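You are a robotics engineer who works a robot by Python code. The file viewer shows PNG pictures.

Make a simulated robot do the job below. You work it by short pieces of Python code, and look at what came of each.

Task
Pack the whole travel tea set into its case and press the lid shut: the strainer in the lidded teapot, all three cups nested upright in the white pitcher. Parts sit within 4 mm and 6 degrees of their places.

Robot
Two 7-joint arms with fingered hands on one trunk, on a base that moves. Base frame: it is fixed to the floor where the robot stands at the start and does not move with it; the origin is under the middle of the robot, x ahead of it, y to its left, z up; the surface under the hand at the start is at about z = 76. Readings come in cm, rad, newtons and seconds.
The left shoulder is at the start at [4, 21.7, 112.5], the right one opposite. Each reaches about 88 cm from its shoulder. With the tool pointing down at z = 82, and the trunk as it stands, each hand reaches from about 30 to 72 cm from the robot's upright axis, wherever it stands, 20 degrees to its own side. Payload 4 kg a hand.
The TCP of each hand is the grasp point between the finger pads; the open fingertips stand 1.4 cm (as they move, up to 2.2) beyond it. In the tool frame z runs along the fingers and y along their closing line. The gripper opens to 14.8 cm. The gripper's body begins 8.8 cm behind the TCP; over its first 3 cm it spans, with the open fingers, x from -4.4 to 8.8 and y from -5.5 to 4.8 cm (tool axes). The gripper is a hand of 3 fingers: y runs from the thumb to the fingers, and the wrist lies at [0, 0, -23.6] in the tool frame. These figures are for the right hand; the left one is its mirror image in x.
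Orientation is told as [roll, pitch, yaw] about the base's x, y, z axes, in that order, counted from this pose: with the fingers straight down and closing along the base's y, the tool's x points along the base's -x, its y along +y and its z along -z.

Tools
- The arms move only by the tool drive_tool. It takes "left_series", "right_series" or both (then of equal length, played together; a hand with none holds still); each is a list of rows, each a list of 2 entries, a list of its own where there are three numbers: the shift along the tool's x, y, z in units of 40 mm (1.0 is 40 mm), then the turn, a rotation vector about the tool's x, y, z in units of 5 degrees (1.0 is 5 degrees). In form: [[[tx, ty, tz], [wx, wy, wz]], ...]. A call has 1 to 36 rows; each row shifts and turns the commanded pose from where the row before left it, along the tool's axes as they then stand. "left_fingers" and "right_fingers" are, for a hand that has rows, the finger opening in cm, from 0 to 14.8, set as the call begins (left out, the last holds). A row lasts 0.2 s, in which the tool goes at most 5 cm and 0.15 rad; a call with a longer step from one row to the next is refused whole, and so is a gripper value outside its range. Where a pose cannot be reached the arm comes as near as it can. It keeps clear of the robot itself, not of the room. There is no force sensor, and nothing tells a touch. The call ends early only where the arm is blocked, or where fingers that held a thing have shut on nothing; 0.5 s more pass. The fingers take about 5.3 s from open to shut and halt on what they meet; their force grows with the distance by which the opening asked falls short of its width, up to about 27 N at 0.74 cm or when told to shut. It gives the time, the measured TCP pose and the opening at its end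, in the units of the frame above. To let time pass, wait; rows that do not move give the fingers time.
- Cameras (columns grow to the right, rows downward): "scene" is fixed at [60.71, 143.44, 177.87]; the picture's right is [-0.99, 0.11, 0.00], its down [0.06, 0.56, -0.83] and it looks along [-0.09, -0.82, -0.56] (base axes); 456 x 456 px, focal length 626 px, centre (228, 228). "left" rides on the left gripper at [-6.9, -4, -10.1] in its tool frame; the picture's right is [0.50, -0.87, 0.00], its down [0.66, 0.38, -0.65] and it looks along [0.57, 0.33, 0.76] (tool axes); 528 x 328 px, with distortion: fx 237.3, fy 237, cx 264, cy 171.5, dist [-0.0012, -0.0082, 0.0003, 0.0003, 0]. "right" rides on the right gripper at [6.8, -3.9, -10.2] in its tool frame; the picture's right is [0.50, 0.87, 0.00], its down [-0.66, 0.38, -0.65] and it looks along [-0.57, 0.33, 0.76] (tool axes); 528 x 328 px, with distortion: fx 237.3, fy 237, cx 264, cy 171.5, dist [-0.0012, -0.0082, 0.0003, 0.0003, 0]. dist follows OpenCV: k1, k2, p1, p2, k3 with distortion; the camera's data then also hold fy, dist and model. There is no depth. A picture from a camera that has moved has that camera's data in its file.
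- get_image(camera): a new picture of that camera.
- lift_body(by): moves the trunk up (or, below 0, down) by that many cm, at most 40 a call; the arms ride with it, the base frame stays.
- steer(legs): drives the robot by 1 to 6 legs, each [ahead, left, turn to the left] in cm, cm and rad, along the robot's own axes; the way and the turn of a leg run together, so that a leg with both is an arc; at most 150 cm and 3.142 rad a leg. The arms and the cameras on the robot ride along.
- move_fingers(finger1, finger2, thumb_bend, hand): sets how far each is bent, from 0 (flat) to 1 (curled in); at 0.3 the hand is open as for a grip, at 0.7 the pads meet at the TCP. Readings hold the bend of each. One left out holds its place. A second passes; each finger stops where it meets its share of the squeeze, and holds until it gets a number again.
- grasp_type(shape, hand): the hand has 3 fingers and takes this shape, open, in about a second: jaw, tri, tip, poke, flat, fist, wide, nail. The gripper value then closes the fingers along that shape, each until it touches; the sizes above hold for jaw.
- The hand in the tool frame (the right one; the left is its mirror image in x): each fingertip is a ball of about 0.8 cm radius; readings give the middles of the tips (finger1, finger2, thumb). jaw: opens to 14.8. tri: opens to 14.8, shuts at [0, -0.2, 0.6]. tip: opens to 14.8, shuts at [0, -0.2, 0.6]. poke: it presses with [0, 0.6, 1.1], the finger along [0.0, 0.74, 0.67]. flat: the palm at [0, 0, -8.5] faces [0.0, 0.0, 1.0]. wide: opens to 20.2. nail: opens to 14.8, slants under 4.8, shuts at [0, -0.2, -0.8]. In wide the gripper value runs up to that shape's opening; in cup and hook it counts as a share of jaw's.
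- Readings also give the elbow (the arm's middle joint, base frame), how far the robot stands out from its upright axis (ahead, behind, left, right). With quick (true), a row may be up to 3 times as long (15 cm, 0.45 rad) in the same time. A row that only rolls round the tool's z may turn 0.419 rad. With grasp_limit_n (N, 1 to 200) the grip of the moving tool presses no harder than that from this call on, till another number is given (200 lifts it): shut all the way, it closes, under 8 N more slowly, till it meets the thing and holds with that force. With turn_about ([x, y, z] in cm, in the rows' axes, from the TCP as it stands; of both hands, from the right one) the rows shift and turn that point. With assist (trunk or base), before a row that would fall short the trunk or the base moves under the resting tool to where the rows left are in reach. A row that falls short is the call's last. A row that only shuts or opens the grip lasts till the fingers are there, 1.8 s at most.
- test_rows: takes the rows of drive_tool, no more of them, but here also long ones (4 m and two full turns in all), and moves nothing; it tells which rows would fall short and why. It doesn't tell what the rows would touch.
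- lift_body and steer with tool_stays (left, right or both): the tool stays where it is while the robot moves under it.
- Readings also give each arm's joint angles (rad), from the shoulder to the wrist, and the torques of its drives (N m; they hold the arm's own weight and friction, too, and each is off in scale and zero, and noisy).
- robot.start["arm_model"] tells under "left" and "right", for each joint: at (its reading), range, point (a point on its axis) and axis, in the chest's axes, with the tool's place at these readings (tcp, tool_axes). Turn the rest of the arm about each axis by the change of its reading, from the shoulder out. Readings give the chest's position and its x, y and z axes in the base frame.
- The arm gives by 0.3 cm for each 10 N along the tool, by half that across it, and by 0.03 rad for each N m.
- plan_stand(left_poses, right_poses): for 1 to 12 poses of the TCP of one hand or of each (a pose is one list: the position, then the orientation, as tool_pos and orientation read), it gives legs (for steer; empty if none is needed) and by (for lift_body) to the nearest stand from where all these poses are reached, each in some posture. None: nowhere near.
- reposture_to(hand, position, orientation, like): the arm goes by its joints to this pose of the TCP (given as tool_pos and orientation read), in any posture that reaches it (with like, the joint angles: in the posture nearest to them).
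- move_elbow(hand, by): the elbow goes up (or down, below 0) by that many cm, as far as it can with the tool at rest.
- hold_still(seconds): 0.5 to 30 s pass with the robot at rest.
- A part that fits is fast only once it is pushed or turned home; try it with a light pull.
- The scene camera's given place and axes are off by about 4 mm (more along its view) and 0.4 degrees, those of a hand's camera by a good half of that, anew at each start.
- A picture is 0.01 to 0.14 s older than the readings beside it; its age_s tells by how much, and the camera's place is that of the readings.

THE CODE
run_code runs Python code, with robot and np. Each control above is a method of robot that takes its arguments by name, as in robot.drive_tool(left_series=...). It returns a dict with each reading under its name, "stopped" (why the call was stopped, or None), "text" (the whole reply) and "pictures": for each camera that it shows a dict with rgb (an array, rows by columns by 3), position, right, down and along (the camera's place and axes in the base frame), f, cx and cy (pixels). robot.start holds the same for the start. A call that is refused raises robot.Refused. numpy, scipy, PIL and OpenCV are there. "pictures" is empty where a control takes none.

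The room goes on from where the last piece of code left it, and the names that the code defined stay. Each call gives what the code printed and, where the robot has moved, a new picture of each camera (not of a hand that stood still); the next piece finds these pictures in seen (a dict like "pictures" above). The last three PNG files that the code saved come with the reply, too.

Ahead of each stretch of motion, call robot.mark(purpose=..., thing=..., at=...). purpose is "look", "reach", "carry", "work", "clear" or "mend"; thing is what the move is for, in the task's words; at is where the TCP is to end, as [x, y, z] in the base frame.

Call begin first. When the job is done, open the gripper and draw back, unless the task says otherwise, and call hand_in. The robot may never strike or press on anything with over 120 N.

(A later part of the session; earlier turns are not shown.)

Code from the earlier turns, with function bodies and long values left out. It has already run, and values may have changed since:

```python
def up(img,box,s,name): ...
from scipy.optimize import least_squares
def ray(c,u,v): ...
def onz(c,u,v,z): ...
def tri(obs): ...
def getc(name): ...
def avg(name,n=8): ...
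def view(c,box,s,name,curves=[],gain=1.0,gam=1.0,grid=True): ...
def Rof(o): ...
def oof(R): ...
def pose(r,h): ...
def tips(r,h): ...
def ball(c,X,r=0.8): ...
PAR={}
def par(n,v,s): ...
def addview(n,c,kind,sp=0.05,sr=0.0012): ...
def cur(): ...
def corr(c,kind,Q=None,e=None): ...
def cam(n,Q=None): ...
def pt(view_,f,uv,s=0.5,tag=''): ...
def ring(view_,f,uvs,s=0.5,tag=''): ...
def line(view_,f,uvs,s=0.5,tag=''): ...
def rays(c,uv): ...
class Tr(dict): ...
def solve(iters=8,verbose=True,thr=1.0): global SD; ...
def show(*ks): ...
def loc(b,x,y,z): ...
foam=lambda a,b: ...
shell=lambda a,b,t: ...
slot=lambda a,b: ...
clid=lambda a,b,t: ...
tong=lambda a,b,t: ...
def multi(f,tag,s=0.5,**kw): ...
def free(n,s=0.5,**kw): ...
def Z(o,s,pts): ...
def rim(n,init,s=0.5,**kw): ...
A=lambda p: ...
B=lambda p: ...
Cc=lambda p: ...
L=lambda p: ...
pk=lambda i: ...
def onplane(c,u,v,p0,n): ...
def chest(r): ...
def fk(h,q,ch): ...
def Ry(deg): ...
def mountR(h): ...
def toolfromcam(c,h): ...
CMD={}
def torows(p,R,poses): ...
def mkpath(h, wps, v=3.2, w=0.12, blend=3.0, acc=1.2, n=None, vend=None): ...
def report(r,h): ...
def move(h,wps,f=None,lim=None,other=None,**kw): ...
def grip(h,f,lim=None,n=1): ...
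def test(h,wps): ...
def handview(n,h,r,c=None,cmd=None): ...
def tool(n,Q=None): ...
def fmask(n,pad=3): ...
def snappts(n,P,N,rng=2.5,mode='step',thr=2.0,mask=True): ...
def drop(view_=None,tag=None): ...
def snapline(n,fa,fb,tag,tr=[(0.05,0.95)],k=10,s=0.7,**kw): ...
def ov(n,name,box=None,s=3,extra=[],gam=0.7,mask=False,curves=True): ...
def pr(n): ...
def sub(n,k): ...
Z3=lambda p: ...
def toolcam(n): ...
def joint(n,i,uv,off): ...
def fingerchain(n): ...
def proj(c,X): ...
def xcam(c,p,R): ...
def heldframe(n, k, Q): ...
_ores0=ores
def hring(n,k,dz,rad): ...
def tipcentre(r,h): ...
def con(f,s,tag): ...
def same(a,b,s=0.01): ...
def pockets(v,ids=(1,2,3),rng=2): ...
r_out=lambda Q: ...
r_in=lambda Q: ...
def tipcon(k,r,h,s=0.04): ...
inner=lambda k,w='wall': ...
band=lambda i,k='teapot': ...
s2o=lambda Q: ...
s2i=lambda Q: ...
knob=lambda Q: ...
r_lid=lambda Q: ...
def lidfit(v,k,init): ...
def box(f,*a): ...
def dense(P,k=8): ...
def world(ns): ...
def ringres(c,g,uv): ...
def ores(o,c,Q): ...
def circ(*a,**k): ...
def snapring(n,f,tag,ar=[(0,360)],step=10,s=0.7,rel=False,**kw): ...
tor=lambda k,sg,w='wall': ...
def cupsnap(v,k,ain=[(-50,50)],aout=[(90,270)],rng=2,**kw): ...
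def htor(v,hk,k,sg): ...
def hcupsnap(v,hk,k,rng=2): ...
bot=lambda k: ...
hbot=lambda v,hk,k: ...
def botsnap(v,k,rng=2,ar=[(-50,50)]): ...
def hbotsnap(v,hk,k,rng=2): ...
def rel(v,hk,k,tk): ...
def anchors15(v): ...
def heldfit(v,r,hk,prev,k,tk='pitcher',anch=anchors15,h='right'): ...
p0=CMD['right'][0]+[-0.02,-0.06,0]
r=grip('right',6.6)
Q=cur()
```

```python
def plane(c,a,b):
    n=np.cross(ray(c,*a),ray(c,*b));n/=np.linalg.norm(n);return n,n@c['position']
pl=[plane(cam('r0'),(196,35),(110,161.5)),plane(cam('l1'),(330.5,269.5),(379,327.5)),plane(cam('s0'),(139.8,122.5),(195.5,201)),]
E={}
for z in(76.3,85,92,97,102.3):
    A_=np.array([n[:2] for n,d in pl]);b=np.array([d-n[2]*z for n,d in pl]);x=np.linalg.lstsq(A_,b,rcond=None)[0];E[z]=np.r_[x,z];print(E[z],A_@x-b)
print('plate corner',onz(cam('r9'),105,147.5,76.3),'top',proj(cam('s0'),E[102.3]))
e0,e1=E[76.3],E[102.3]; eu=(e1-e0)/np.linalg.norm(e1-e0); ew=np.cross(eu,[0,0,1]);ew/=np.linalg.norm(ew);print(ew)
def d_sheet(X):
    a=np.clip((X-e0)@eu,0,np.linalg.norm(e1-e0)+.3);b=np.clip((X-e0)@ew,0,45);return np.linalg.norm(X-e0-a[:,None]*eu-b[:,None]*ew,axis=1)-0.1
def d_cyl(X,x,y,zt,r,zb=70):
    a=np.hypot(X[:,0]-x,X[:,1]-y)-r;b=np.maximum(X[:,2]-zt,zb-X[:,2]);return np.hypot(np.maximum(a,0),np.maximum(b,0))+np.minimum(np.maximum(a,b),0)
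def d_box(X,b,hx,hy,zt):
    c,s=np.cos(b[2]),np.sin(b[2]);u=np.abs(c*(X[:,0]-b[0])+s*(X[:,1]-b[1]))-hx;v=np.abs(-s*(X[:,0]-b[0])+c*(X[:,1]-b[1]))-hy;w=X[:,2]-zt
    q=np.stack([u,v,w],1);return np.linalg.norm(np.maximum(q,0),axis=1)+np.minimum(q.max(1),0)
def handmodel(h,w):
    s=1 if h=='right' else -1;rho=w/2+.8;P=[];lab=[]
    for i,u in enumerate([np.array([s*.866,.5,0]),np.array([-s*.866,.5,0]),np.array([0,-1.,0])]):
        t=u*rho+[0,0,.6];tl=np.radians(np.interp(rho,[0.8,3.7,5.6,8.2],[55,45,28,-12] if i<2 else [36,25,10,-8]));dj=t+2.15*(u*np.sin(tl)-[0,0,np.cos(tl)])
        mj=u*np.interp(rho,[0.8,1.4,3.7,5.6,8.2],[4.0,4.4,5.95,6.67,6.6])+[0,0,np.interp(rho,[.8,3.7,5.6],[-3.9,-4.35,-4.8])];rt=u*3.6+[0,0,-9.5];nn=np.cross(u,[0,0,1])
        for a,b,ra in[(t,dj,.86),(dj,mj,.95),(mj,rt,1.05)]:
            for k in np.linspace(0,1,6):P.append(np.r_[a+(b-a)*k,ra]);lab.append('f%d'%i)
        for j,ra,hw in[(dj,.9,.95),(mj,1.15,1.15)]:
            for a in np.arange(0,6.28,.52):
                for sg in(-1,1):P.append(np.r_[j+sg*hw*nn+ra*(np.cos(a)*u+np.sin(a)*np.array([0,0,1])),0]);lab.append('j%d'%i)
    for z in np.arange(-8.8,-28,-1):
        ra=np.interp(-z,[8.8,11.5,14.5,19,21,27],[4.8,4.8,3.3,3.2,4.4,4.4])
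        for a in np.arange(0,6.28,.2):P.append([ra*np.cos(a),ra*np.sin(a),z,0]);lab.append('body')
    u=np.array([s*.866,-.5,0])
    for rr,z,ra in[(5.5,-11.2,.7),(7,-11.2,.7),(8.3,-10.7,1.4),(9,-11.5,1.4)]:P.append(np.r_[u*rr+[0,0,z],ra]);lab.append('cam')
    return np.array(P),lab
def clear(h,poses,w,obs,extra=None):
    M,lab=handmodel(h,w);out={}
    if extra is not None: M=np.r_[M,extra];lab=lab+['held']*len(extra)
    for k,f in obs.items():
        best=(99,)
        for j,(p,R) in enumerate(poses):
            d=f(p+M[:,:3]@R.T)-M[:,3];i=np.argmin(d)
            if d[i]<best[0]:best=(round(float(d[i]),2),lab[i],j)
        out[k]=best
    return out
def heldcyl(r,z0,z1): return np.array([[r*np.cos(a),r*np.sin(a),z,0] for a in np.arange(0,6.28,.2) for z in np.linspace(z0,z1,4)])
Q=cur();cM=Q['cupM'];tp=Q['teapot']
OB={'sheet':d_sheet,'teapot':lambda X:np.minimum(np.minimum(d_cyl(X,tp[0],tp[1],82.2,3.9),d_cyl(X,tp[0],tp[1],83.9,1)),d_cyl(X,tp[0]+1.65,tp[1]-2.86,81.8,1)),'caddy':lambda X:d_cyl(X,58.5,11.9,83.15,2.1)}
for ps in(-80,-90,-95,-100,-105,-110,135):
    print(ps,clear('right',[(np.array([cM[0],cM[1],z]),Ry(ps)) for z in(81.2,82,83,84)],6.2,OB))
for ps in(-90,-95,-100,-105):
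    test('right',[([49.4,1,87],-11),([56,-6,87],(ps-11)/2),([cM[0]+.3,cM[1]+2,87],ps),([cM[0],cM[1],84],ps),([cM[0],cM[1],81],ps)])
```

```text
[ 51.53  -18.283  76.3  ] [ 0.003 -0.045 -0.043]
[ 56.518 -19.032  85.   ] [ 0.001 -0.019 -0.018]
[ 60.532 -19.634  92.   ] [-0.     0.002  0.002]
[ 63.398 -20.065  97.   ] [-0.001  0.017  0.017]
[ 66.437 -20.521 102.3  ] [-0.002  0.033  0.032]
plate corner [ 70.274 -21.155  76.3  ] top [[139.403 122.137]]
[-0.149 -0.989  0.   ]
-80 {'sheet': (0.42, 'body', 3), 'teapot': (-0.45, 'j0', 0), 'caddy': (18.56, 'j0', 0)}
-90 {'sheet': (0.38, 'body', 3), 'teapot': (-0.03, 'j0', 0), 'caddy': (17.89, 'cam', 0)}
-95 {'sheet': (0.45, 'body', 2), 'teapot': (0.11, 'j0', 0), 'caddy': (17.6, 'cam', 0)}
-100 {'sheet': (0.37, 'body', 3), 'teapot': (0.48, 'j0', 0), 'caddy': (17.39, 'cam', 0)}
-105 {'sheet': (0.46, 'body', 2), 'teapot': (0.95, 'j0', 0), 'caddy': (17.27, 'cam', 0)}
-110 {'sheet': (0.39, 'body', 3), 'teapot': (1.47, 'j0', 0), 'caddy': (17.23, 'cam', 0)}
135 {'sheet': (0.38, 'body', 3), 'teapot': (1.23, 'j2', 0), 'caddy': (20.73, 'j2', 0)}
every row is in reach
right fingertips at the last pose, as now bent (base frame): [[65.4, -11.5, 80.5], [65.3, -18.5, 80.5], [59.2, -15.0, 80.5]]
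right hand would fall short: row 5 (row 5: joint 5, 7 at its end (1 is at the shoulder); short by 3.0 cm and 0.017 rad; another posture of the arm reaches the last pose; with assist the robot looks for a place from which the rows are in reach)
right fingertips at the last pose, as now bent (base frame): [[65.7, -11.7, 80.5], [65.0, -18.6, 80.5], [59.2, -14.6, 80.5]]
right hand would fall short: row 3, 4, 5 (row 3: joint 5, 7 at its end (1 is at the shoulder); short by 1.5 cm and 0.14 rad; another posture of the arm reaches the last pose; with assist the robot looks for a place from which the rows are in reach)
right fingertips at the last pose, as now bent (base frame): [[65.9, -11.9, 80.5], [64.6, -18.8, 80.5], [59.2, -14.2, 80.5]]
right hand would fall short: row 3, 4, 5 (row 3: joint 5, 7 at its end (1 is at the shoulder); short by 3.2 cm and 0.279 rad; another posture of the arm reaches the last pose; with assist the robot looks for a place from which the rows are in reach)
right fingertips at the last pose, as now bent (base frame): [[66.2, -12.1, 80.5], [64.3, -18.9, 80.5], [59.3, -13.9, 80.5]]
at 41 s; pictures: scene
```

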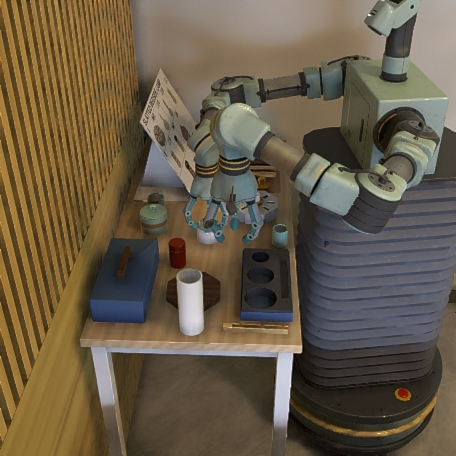

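```python
pl=[plane(cam('r0'),(134,207),(206,238)),plane(cam('l1'),(526,183),(466,247)),plane(cam('s0'),(0,402),(100,208))]
for y in(-16,20):
    A_=np.array([n[[0,2]] for n,d in pl]);b=np.array([d-n[1]*y for n,d in pl]);x=np.linalg.lstsq(A_,b,rcond=None)[0];print(y,x,A_@x-b)
cv_=[np.array([loc([75.5,-3.7,-.16],dx,y,z) for y in np.linspace(-60,80,20)]) for dx,z in[(0,76)]]
view(cam('s0'),(0,60,228,456),3,'a.png',cv_); view(cam('r4'),(0,100,528,328),3,'b.png',cv_,gam=.7)
test('right',[([49.4,1,87],-11),([56,-6,87],60),([cM[0]+.3,cM[1]+2,87],135),([cM[0],cM[1],84],135),([cM[0],cM[1],81],135),([49.4,1,87],109),([30.2,6,87],109),([30.2,6,81.2],109)])
```

```text
-16 [71.56  92.617] [0.071 0.068 0.004]
20 [81.404 90.026] [-0.173 -0.164 -0.01 ]
every row is in reach
right fingertips at the last pose, as now bent (base frame): [[29.2, 1.8, 80.6], [27.1, 8.5, 80.6], [34.0, 7.1, 80.6]]
at 41 s; pictures: scene, a.png, b.png
```

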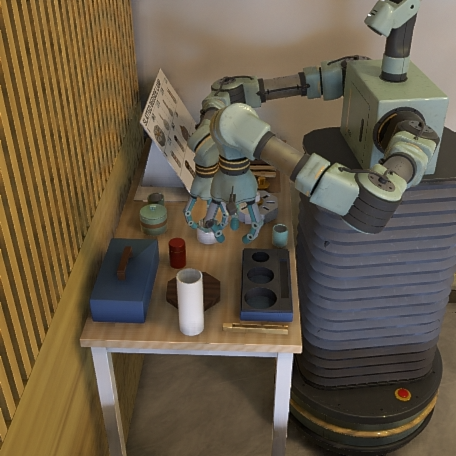

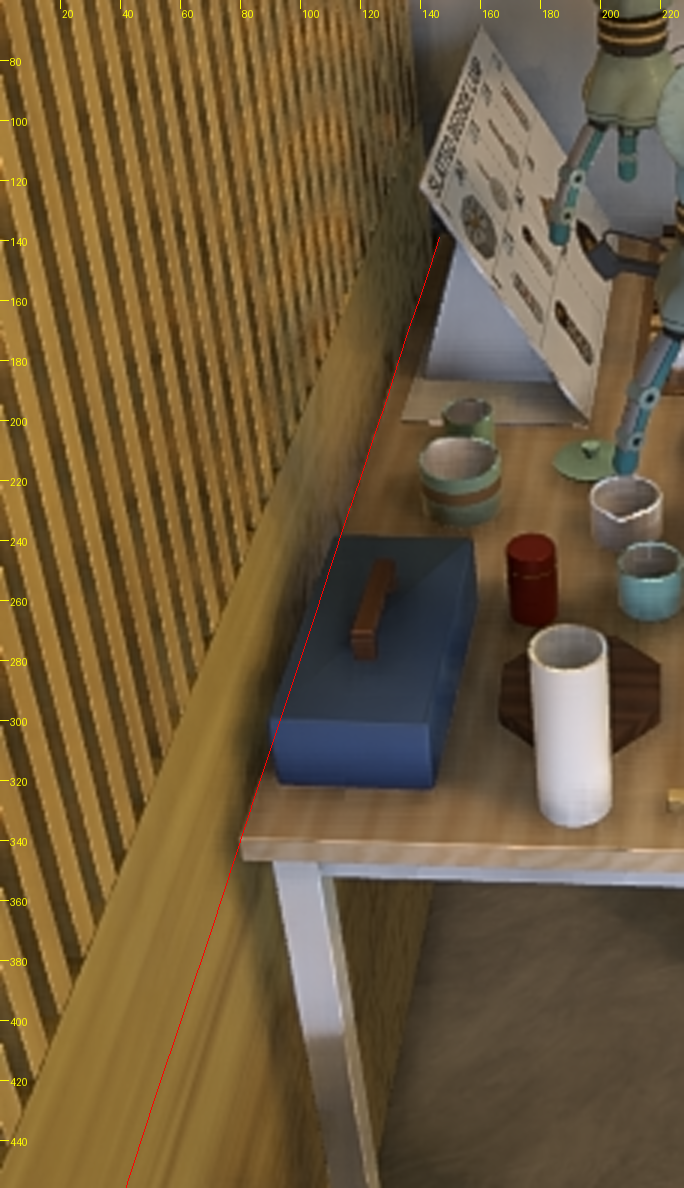

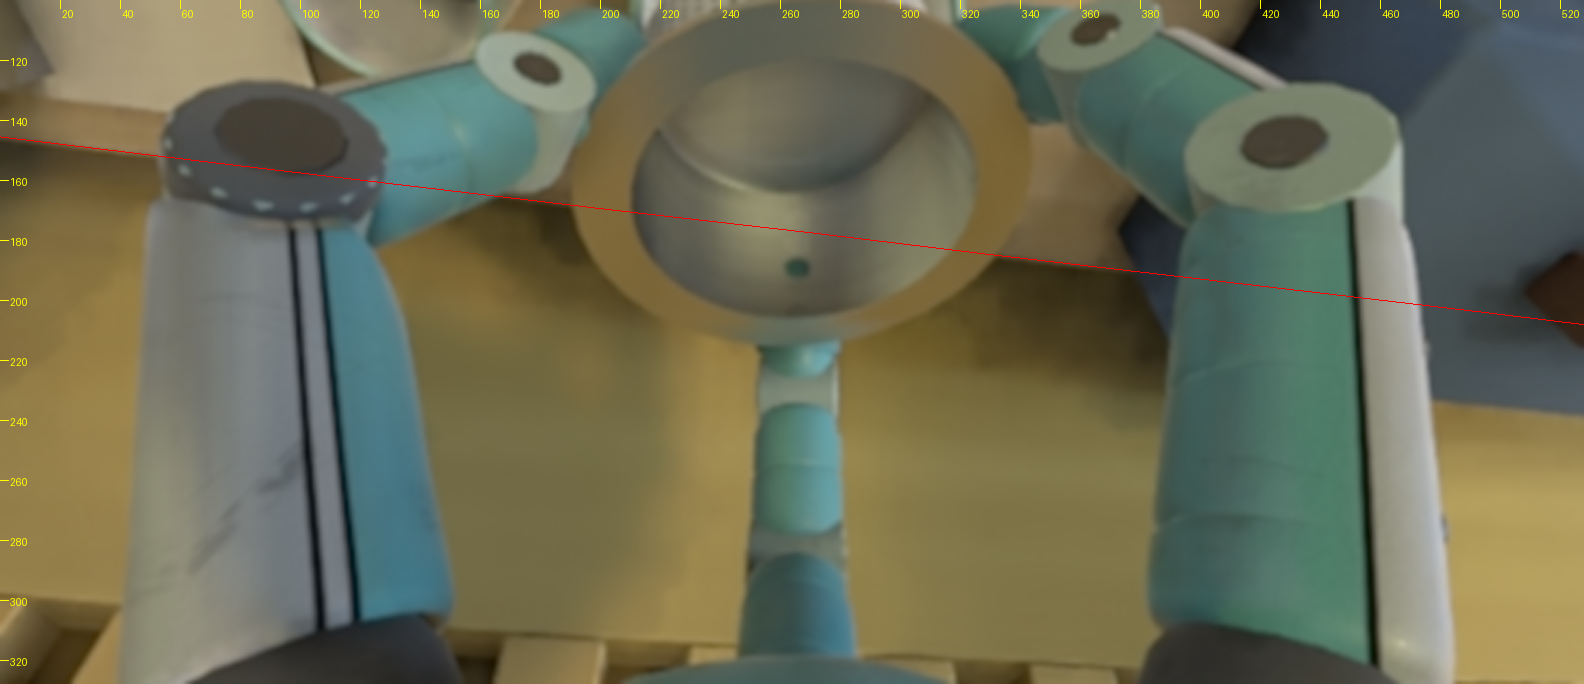

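```python
W={'r4':[(2,299.5),(180,311),(340,317)],'r0':[(134,207),(148,213),(161,218),(174,224),(206,238)],'s0':[(2,449),(45,333),(88,225)],'l1':[(526,183),(466,247)]}
def f(x):
    A_,B_=loc([75.5,-3.7,x[2]],x[0],-10,x[1]),loc([75.5,-3.7,x[2]],x[0],10,x[1])
    return np.concatenate([_ores0(('line',v,lambda Q:(A_,B_),np.array(p,float),1,''),cam(v),None) for v,p in W.items()])
s=least_squares(f,[3,88,-.16],loss='soft_l1');print(s.x,f(s.x))
cv_=[np.array([loc([75.5,-3.7,s.x[2]],s.x[0],y,s.x[1]) for y in np.linspace(-60,80,20)])]
view(cam('l1'),(340,130,528,328),4,'a.png',cv_)
```

```text
[ 2.075 89.856 -0.157] [ 1.978  0.38  -2.82  -0.923 -0.745 -1.103 -0.53   0.181 -0.668  1.7    1.144  0.189  0.568]
at 41 s; pictures: a.png
```

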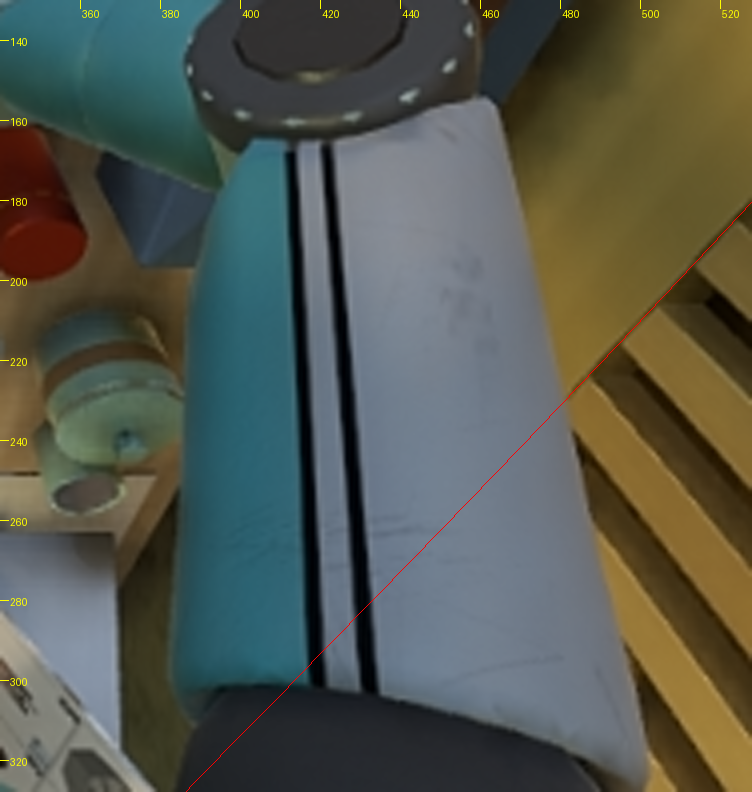

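```python
OB['wall']=lambda X:2.0-((X[:,0]-75.5)*0.9877-(X[:,1]+3.7)*0.156)
wp=[([49.6,0.9,86.5],20),([56,-4.5,87],112),([63.3,-11,86.6],135),([63.55,-13.9,83.2],135)]
P_=mkpath('right',wp,w=0.14,v=3);print(len(P_),clear('right',P_,6.3,OB))
P2=[(np.array([63.5,-14.05,83.3])+(np.array([63.4,-14.75,82.2])-[63.5,-14.05,83.3])*t,Ry(135)) for t in np.linspace(0,1,5)]+[(np.array([63.4,-14.75,81.2]),Ry(135))]
for p in P2:print(clear('right',[p],6.3,OB))
print(robot.test_rows(right_series=torows(*CMD['right'],P_))['text'])
```

```text
23 {'sheet': (1.35, 'body', 22), 'teapot': (1.22, 'f2', 21), 'caddy': (6.07, 'j1', 2), 'wall': (1.86, 'cam', 22)}
{'sheet': (1.17, 'body', 0), 'teapot': (1.52, 'f2', 0), 'caddy': (20.44, 'j2', 0), 'wall': (1.89, 'cam', 0)}
{'sheet': (1.06, 'body', 0), 'teapot': (1.6, 'f2', 0), 'caddy': (20.53, 'j2', 0), 'wall': (1.89, 'cam', 0)}
{'sheet': (0.88, 'body', 0), 'teapot': (1.69, 'f2', 0), 'caddy': (20.63, 'j2', 0), 'wall': (1.88, 'cam', 0)}
{'sheet': (0.71, 'body', 0), 'teapot': (1.73, 'j2', 0), 'caddy': (20.73, 'j2', 0), 'wall': (1.88, 'cam', 0)}
{'sheet': (0.57, 'body', 0), 'teapot': (1.67, 'j2', 0), 'caddy': (20.84, 'j2', 0), 'wall': (1.88, 'cam', 0)}
{'sheet': (0.72, 'body', 0), 'teapot': (1.21, 'j2', 0), 'caddy': (20.73, 'j2', 0), 'wall': (1.88, 'cam', 0)}
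every row is in reach
right fingertips at the last pose, as now bent (base frame): [[64.4, -18.1, 82.6], [59.6, -13.0, 82.6], [66.3, -11.2, 82.6]]
at 41 s; pictures: scene
```

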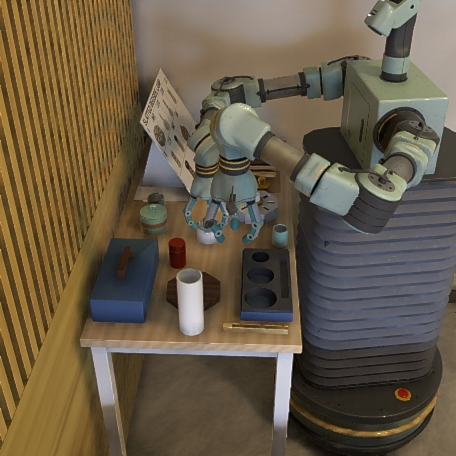

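```python
robot.mark(purpose='reach',thing='middle cup',at=[63.4,-14.75,81.2])
wp=[([49.6,0.9,86.5],10),([56,-4.5,87],112),([63.3,-11,86.8],135),([63.6,-13.8,83.2],135)]
r=move('right',wp,f=6.2,w=0.14,v=3,vend=0.5)
handview('r19','right',r); addview('s19',avg('scene',4),'scene')
Q=cur()
ov('r19','a.png',extra=world(['pitcher','caddy','teapot','cupM'])+[dense(np.array([e0,e0+eu*18]))])
view(corr(avg('left',16),'left'),(300,190,420,328),7,'b.png')
```

```text
right t 46.5 stop None 
 cmd [ 63.6 -13.8  83.2] [0.    0.    2.356] 
 cam [ 63.548 -13.823  83.434] [0.001 0.001 2.356] 
 rd  [ 63.49 -13.92  83.22] [0.003, 0.002, 2.357] 
 w 6.32 [[3.37, 1.9, 0.48], [-3.29, 1.88, 0.47], [-0.02, -3.87, 0.57]] 
 q [1.616, 0.272, -1.89, 0.981, -1.838, 1.597, -0.583] elbow [39.93, -28.79, 112.98] chest [0.53, 0.17, 112.14] 
 tq [21.58, -0.66, 5.71, -0.93, -0.02, 0.03, -0.08]
at 47 s; pictures: scene, right, a.png, b.png
```

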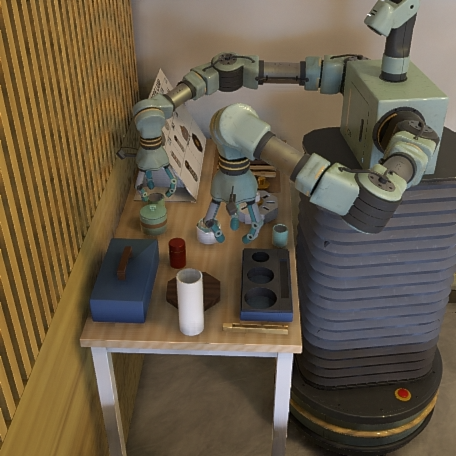

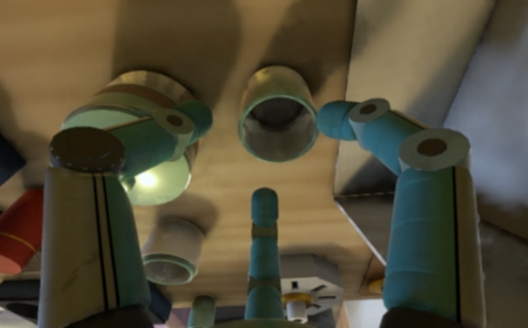

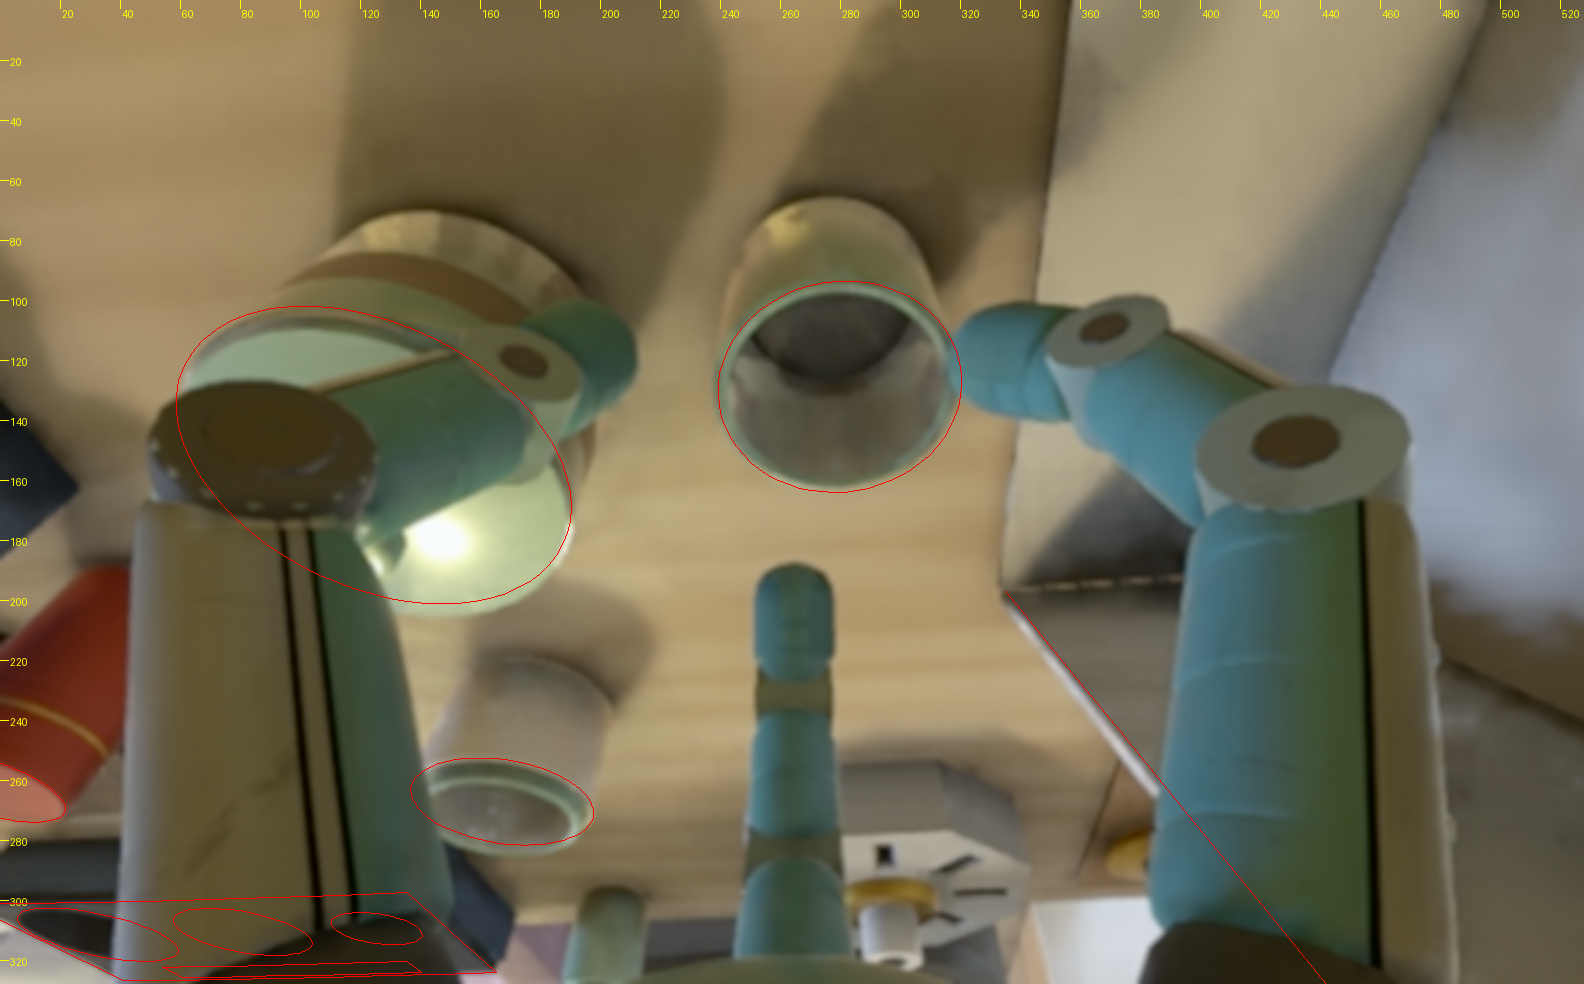

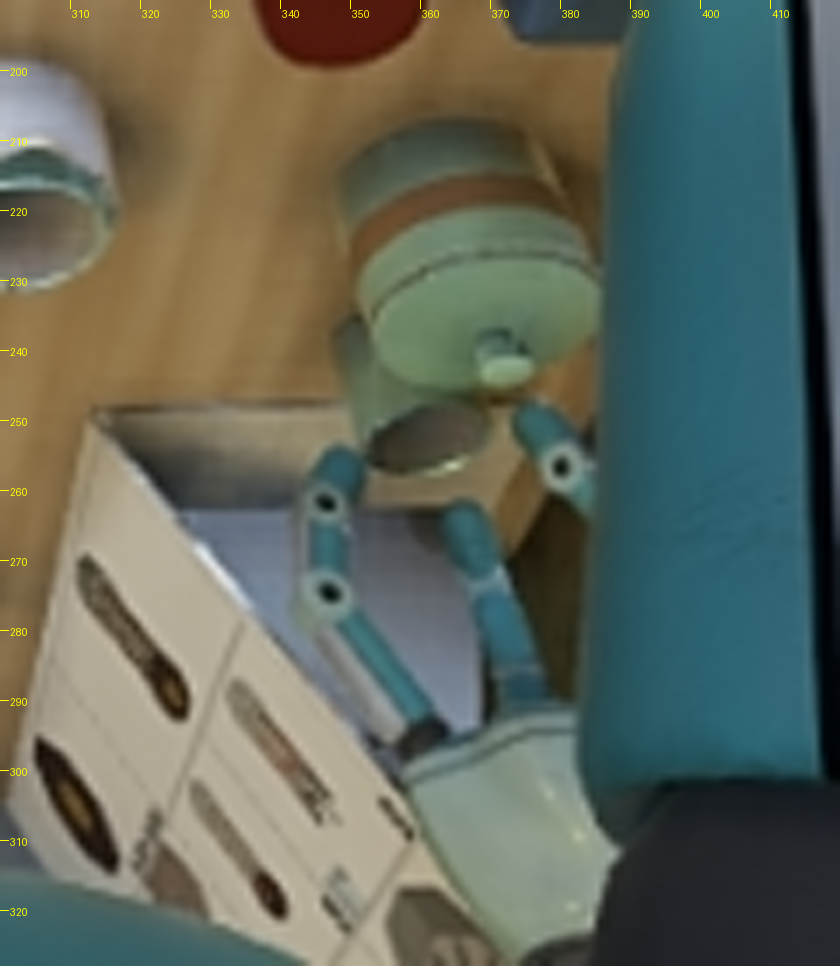

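```python
for it in range(2):
    cupsnap('r19','cupM'); botsnap('r19','cupM')
    for i in(0,1): snapring('r19',band(i),'b%d'%i,[(-50,50)],rel=True,rng=2.5)
    cupsnap('r19','cupL2',step=15,rng=1.5)
    solve(verbose=False,iters=3)
show('m_right','cupM','teapot','cupL2','tz');off=tool('r19')[0]-CMD['right'][0];print(off)
cM=cur()['cupM']; zg=cM[2]+0.12-0.36+0.58
r=move('right',[(np.array([cM[0],cM[1]+.05,82.4])-off,135),(np.array([cM[0],cM[1]+0.02,zg])-off,135)],v=0.9,acc=0.5,blend=0.5)
handview('r20','right',r)
r=grip('right',0,lim=6)
handview('r21','right',r)
par('h21',[0,0,0.35,0,0],np.array([.3,.3,.3,.03,.03])); tipcon('h21',r,'right',0.07)
for it in range(2):
    cupsnap('r20','cupM',rng=3-it); botsnap('r20','cupM')
    for v in('r20','r21'):
        for i in(0,1): snapring(v,band(i),'b%d'%i,[(-50,50)],rel=True,rng=2.5)
        cupsnap(v,'cupL2',step=15,rng=1.5)
    hcupsnap('r21','h21','cupM',3.5-1.5*it); hbotsnap('r21','h21','cupM',3)
    solve(verbose=False,iters=3)
show('cupM','h21');print(tool('r20')[0],tool('r21')[0],heldframe('r21','h21',cur())[0])
ov('r21','a.png',extra=[dense(np.array([e0,e0+eu*18]))])
```

```text
m_right [-0.077 -0.046  0.245  0.001  0.001  0.   ] +- [0.032 0.065 0.069 0.001 0.001 0.001]
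cupM [ 63.413 -14.767  80.702   2.469] +- [0.034 0.039 0.096 0.011]
teapot [64.363 -5.18  81.574  3.819] +- [0.034 0.032 0.111 0.023]
cupL2 [49.324  1.053 80.934  2.863] +- [0.04  0.041 0.098 0.01 ]
tz [76.02] +- [0.101]
[-0.063 -0.105  0.191]
right t 47.9 stop None 
 cmd [ 63.476 -14.642  80.851] [0.    0.    2.356] 
 cam [ 63.419 -14.691  81.019] [0.    0.002 2.355] 
 rd  [ 63.54 -14.79  80.98] [0.003, 0.002, 2.355] 
 w 6.32 [[3.37, 1.9, 0.48], [-3.29, 1.88, 0.47], [-0.02, -3.87, 0.57]] 
 q [1.576, 0.286, -1.892, 0.977, -1.847, 1.555, -0.576] elbow [40.07, -29.35, 111.47] chest [0.57, 0.07, 112.2] 
 tq [21.02, -0.53, 5.76, -1.15, 0.06, -0.03, -0.09]
right t 49.1 stop None 
 cmd [ 63.476 -14.642  80.851] [0.    0.    2.356] 
 cam [ 63.407 -14.663  81.019] [-0.     0.002  2.356] 
 rd  [ 63.54 -14.76  80.98] [0.003, 0.002, 2.357] 
 w 4.75 [[2.62, 1.67, 0.6], [-2.74, 1.52, 0.62], [0.02, -3.07, 0.59]] 
 q [1.576, 0.286, -1.892, 0.977, -1.847, 1.555, -0.576] elbow [39.82, -29.17, 111.58] chest [0.57, 0.07, 112.2] 
 tq [21.06, -0.32, 5.85, -0.92, 0.02, -0.04, -0.08]
cupM [ 63.425 -14.736  80.697   2.475] +- [0.027 0.031 0.09  0.01 ]
h21 [-0.057 -0.004  0.311  0.006  0.018] +- [0.028 0.027 0.093 0.007 0.006]
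[ 63.428 -14.778  81.001] [ 63.454 -14.716  81.007] [ 63.417 -14.674  80.696]
at 49 s; pictures: scene, right, a.png
```

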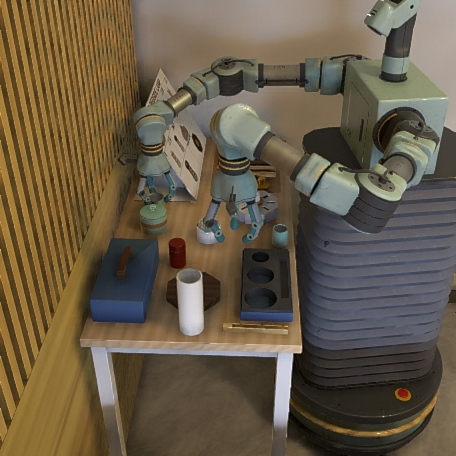

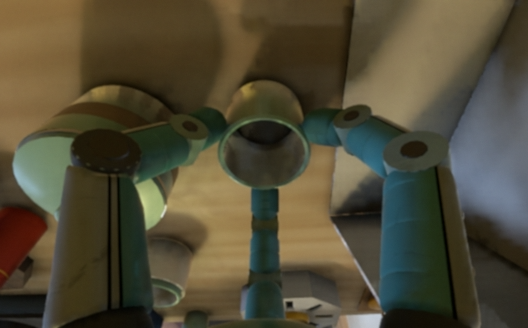

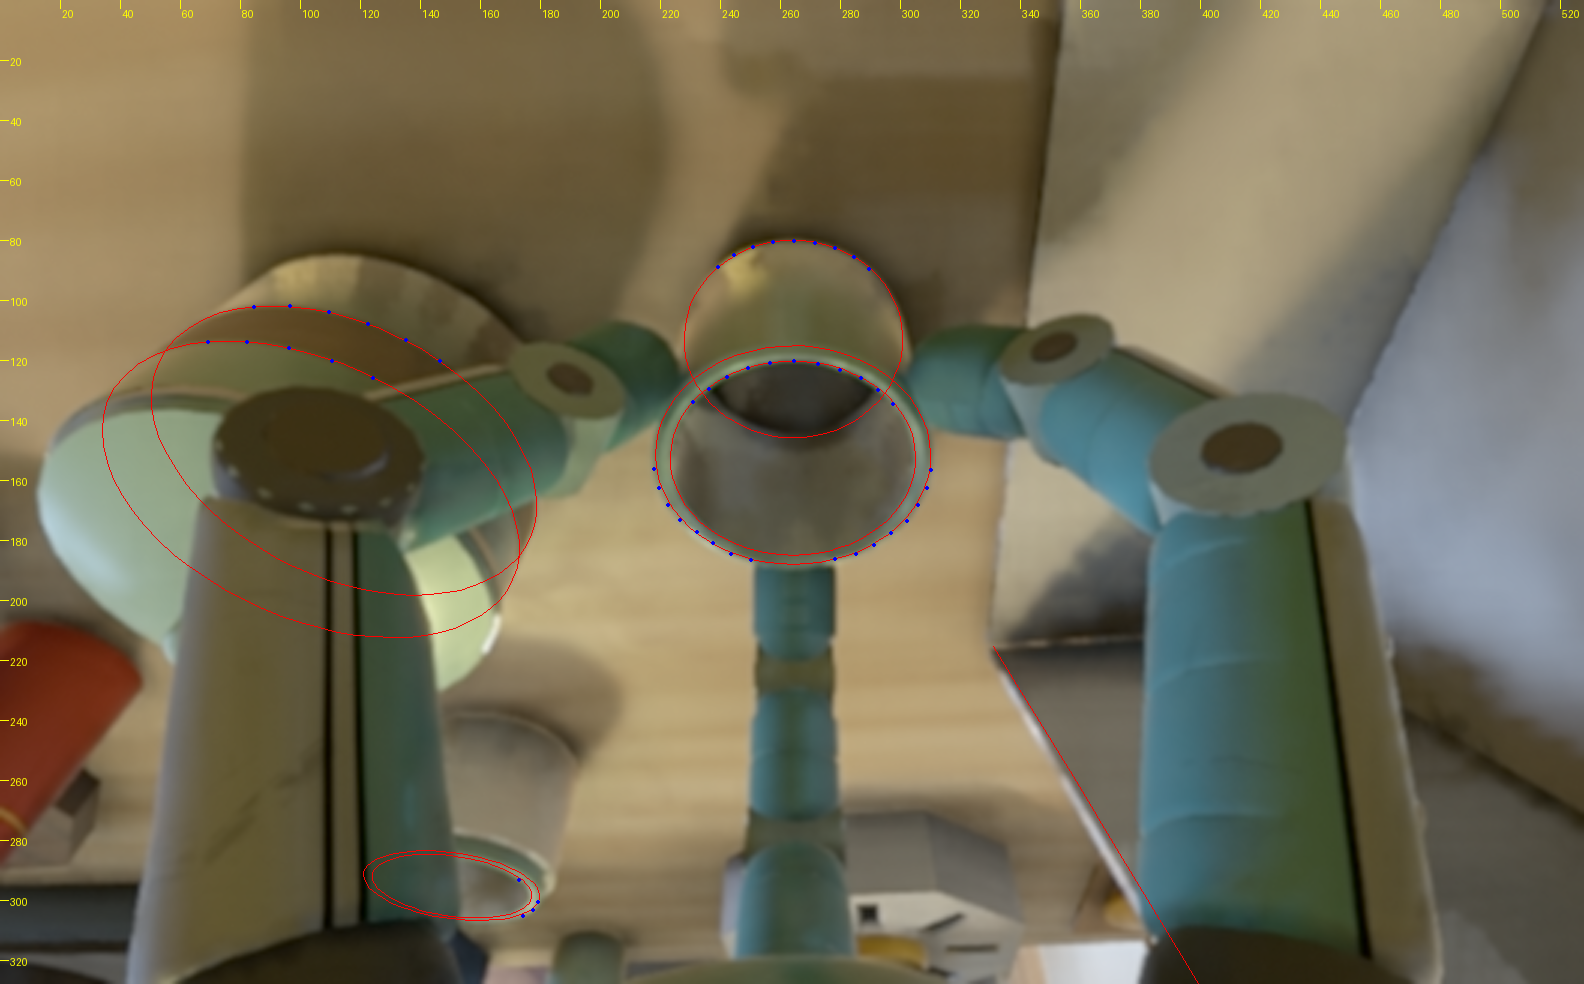

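```python
Q=cur(); pc=Q['cupL2']; d=heldframe('r21','h21',Q)[0]-tool('r21')[0]
off=np.array([-0.06,-0.13,0.08]); tgt=np.array([pc[0]-d[0],pc[1]-d[1],86.75])-off
wp=[([63.6,-13.9,82.3],135),([63.4,-13.0,86.5],135),([62,-11.2,89.2],135),([56,-5,89.2],135),(np.r_[tgt[:2],89.0],135),(tgt,135)]
P_=mkpath('right',wp,v=2.6,acc=0.5,blend=2); cl=clear('right',[(p+[-.05,-.1,.15],R) for p,R in P_],4.75,OB,heldcyl(2.47,.2,5));print(len(P_),cl)
if min(v[0] for v in cl.values())>0.6:
    robot.mark(purpose='carry',thing='middle cup into the large cup',at=[float(pc[0]),float(pc[1]),82.4])
    r=move('right',wp,v=2.6,acc=0.5,blend=2)
    handview('r22','right',r); handview('l2','left',r)
    par('h22',PAR['h21'][0],np.array([.15,.15,.15,.02,.02]));Q=cur()
    ov('r22','a.png',extra=world(['pitcher','cupL2','caddy','cupS'])+[circ(*htor('r22','h22','cupM',1)(Q))])
    ov('r22','b.png',(190,20,340,205),7)
```

```text
17 {'sheet': (0.85, 'body', 0), 'teapot': (1.43, 'j2', 0), 'caddy': (8.43, 'j2', 16), 'wall': (1.85, 'cam', 0)}
right t 53.0 stop None 
 cmd [49.41   1.152 86.67 ] [0.    0.    2.356] 
 cam [49.272  1.124 86.886] [0.002 0.002 2.357] 
 rd  [49.27  0.81 86.78] [0.003, 0.002, 2.357] 
 w 4.75 [[2.62, 1.48, 0.53], [-2.58, 1.52, 0.61], [0.02, -3.07, 0.59]] 
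 q [1.681, 0.18, -1.792, 1.571, -1.957, 1.637, 0.093] elbow [40.53, -25.28, 115.73] chest [0.52, 0.18, 112.47] 
 tq [18.87, 0.57, 7.13, -0.27, -0.09, -0.08, -0.06]
at 53 s; pictures: scene, right, a.png, b.png
```

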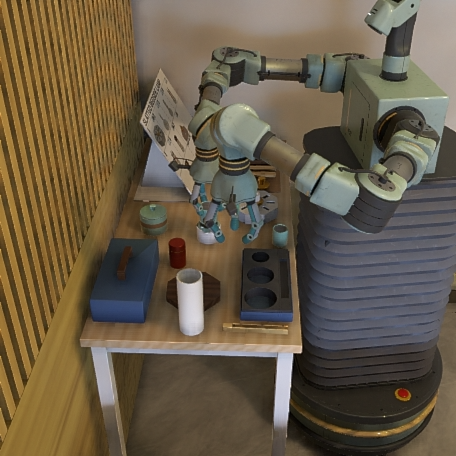

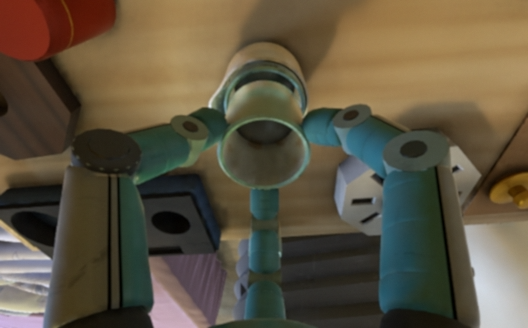

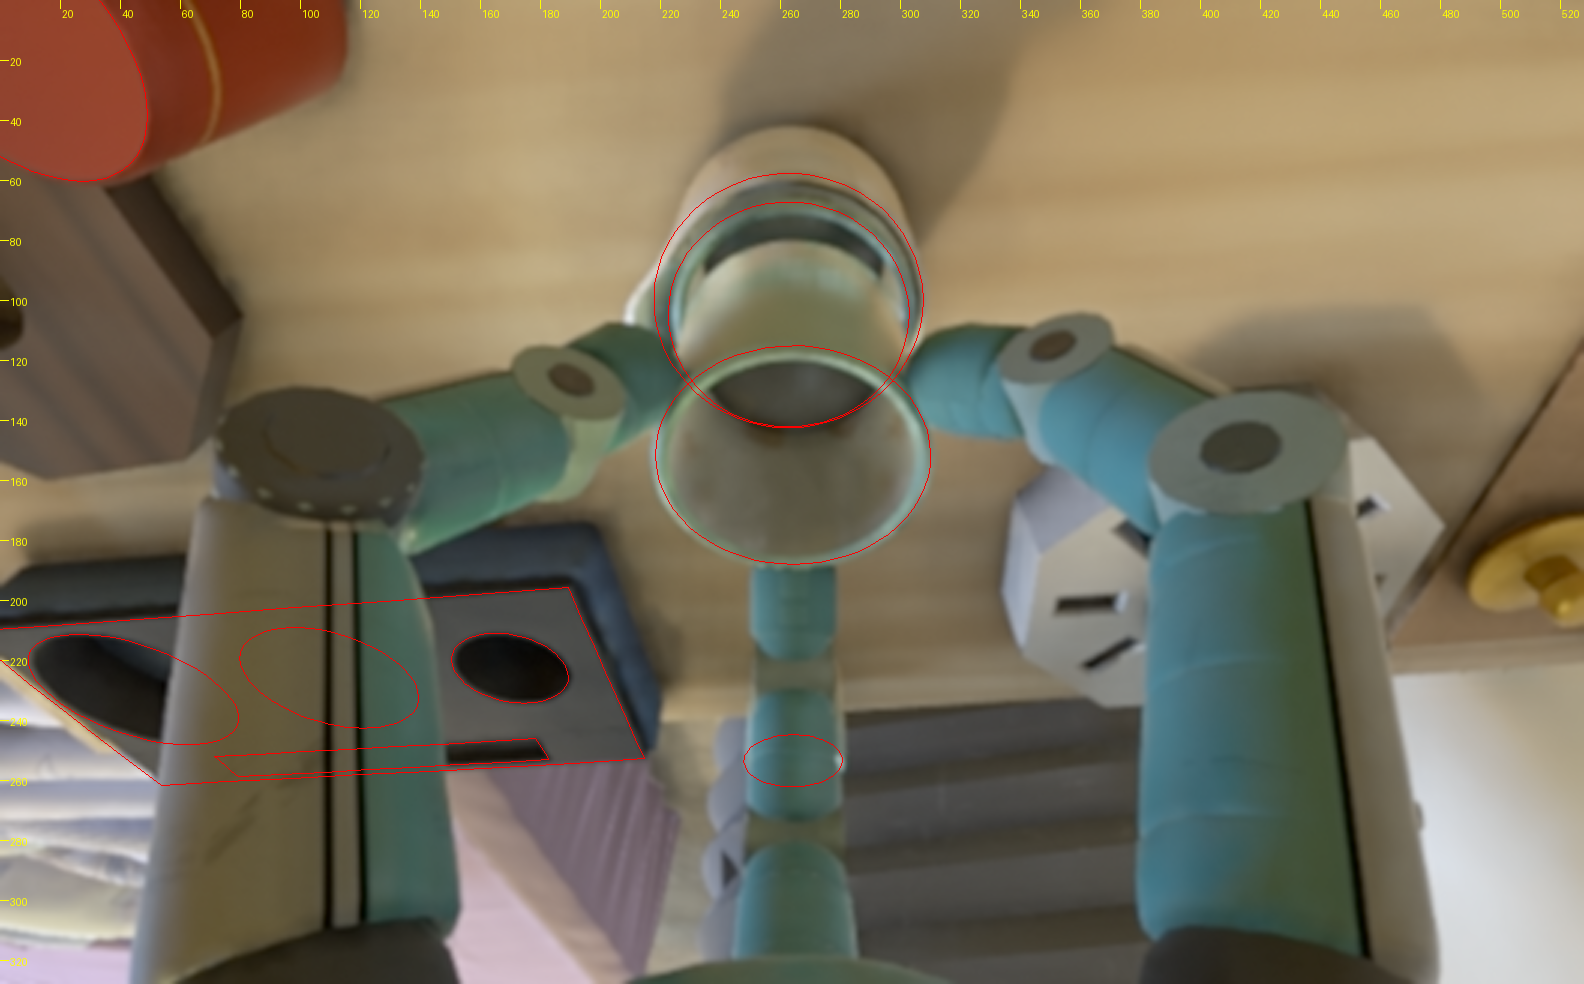

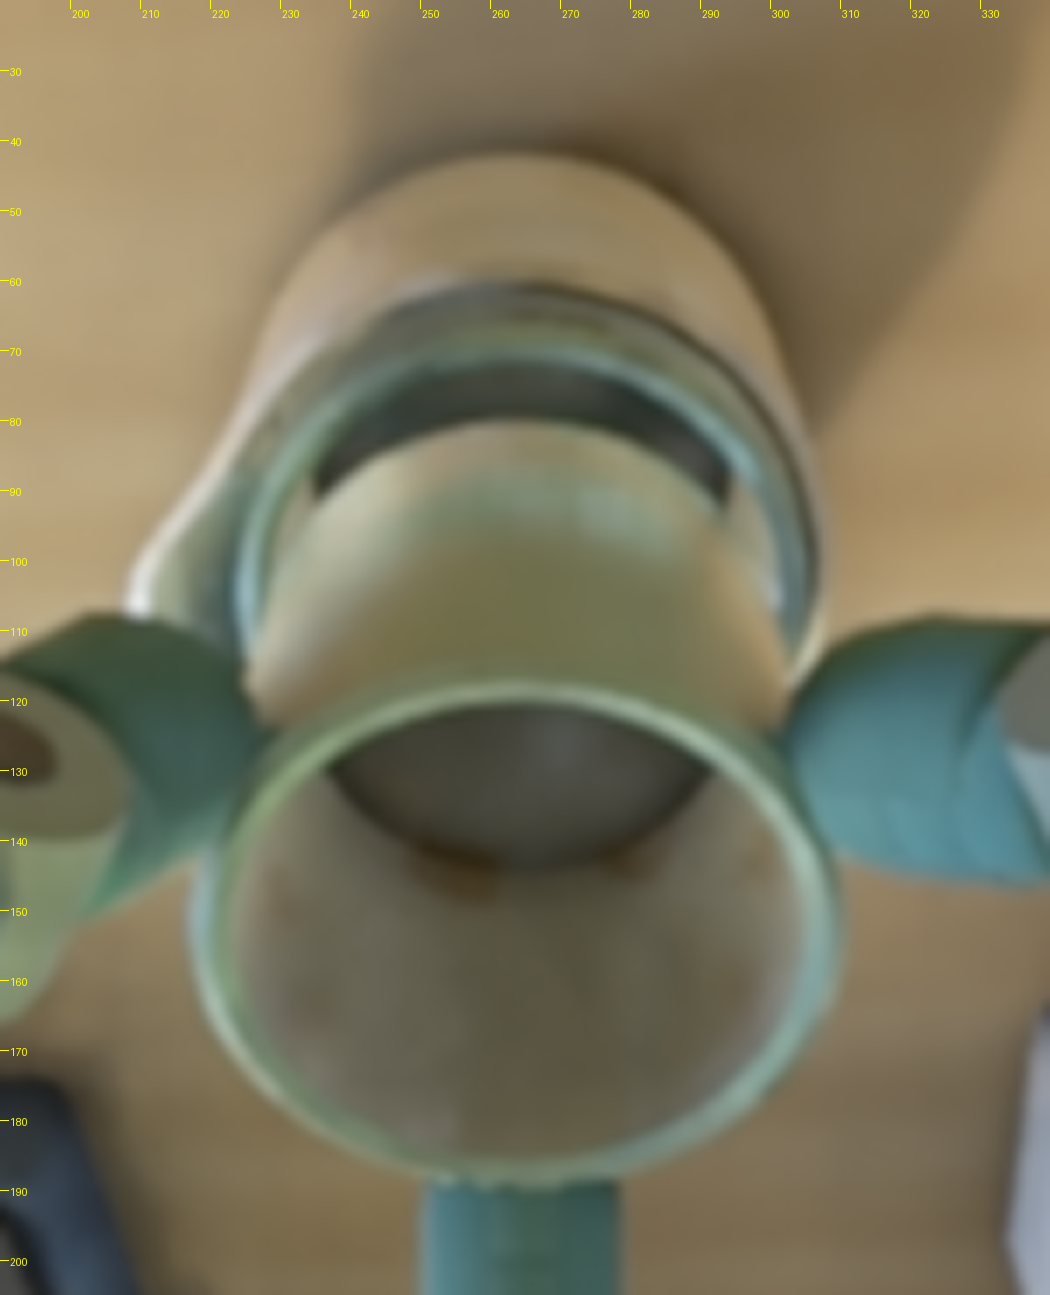

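```python
def anchors22(v,rng=2):
    snapring(v,'caddy','caddy',step=20,rng=rng,thr=4); pockets(v,(1,3),rng=rng); botsnap(v,'pitcher',rng)
    snapline(v,foam(1,-1),foam(1,1),'foam+x',k=20,rng=1.5,thr=4);snapline(v,foam(1,-1),foam(-1,-1),'foam-y',k=8,rng=1.5,thr=4)
for it in range(2):
    anchors22('r22'); snapring('r22',tor('cupL2',-1),'cupL2_in',[(-50,50)],rel=True,mode='up',rng=2); snapring('r22',tor('cupL2',0),'cupL2_r',[(-90,-60)],rel=True,mode='ridge',rng=1.5)
    snapring('r22',tor('pitcher',-1),'pitcher_in',[(-30,80)],rel=True,mode='up',rng=1.5)
    hcupsnap('r22','h22','cupM',1.5); hbotsnap('r22','h22','cupM')
    solve(verbose=False,iters=3)
show('h21','h22','pitcher');p,b,t=rel('r22','h22','cupM','cupL2')
ov('r22','b.png',(190,20,340,205),7)
```

```text
h21 [-0.064 -0.001  0.337  0.006  0.018] +- [0.027 0.026 0.082 0.007 0.006]
h22 [-0.026 -0.066  0.231  0.004  0.008] +- [0.028 0.026 0.079 0.007 0.005]
pitcher [49.345  1.067 80.335  3.289] +- [0.025 0.024 0.077 0.009]
rim [49.269  1.064 86.617] foot [49.309  1.037 81.959] axis [-0.009  0.006  1.   ] 
target [49.315  1.097 80.906  2.866] 
rim-target [-0.046 -0.033  5.711] foot-target [-0.006 -0.059  1.052] off [-0.169 -0.153  0.178]
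at 53 s; pictures: b.png
```

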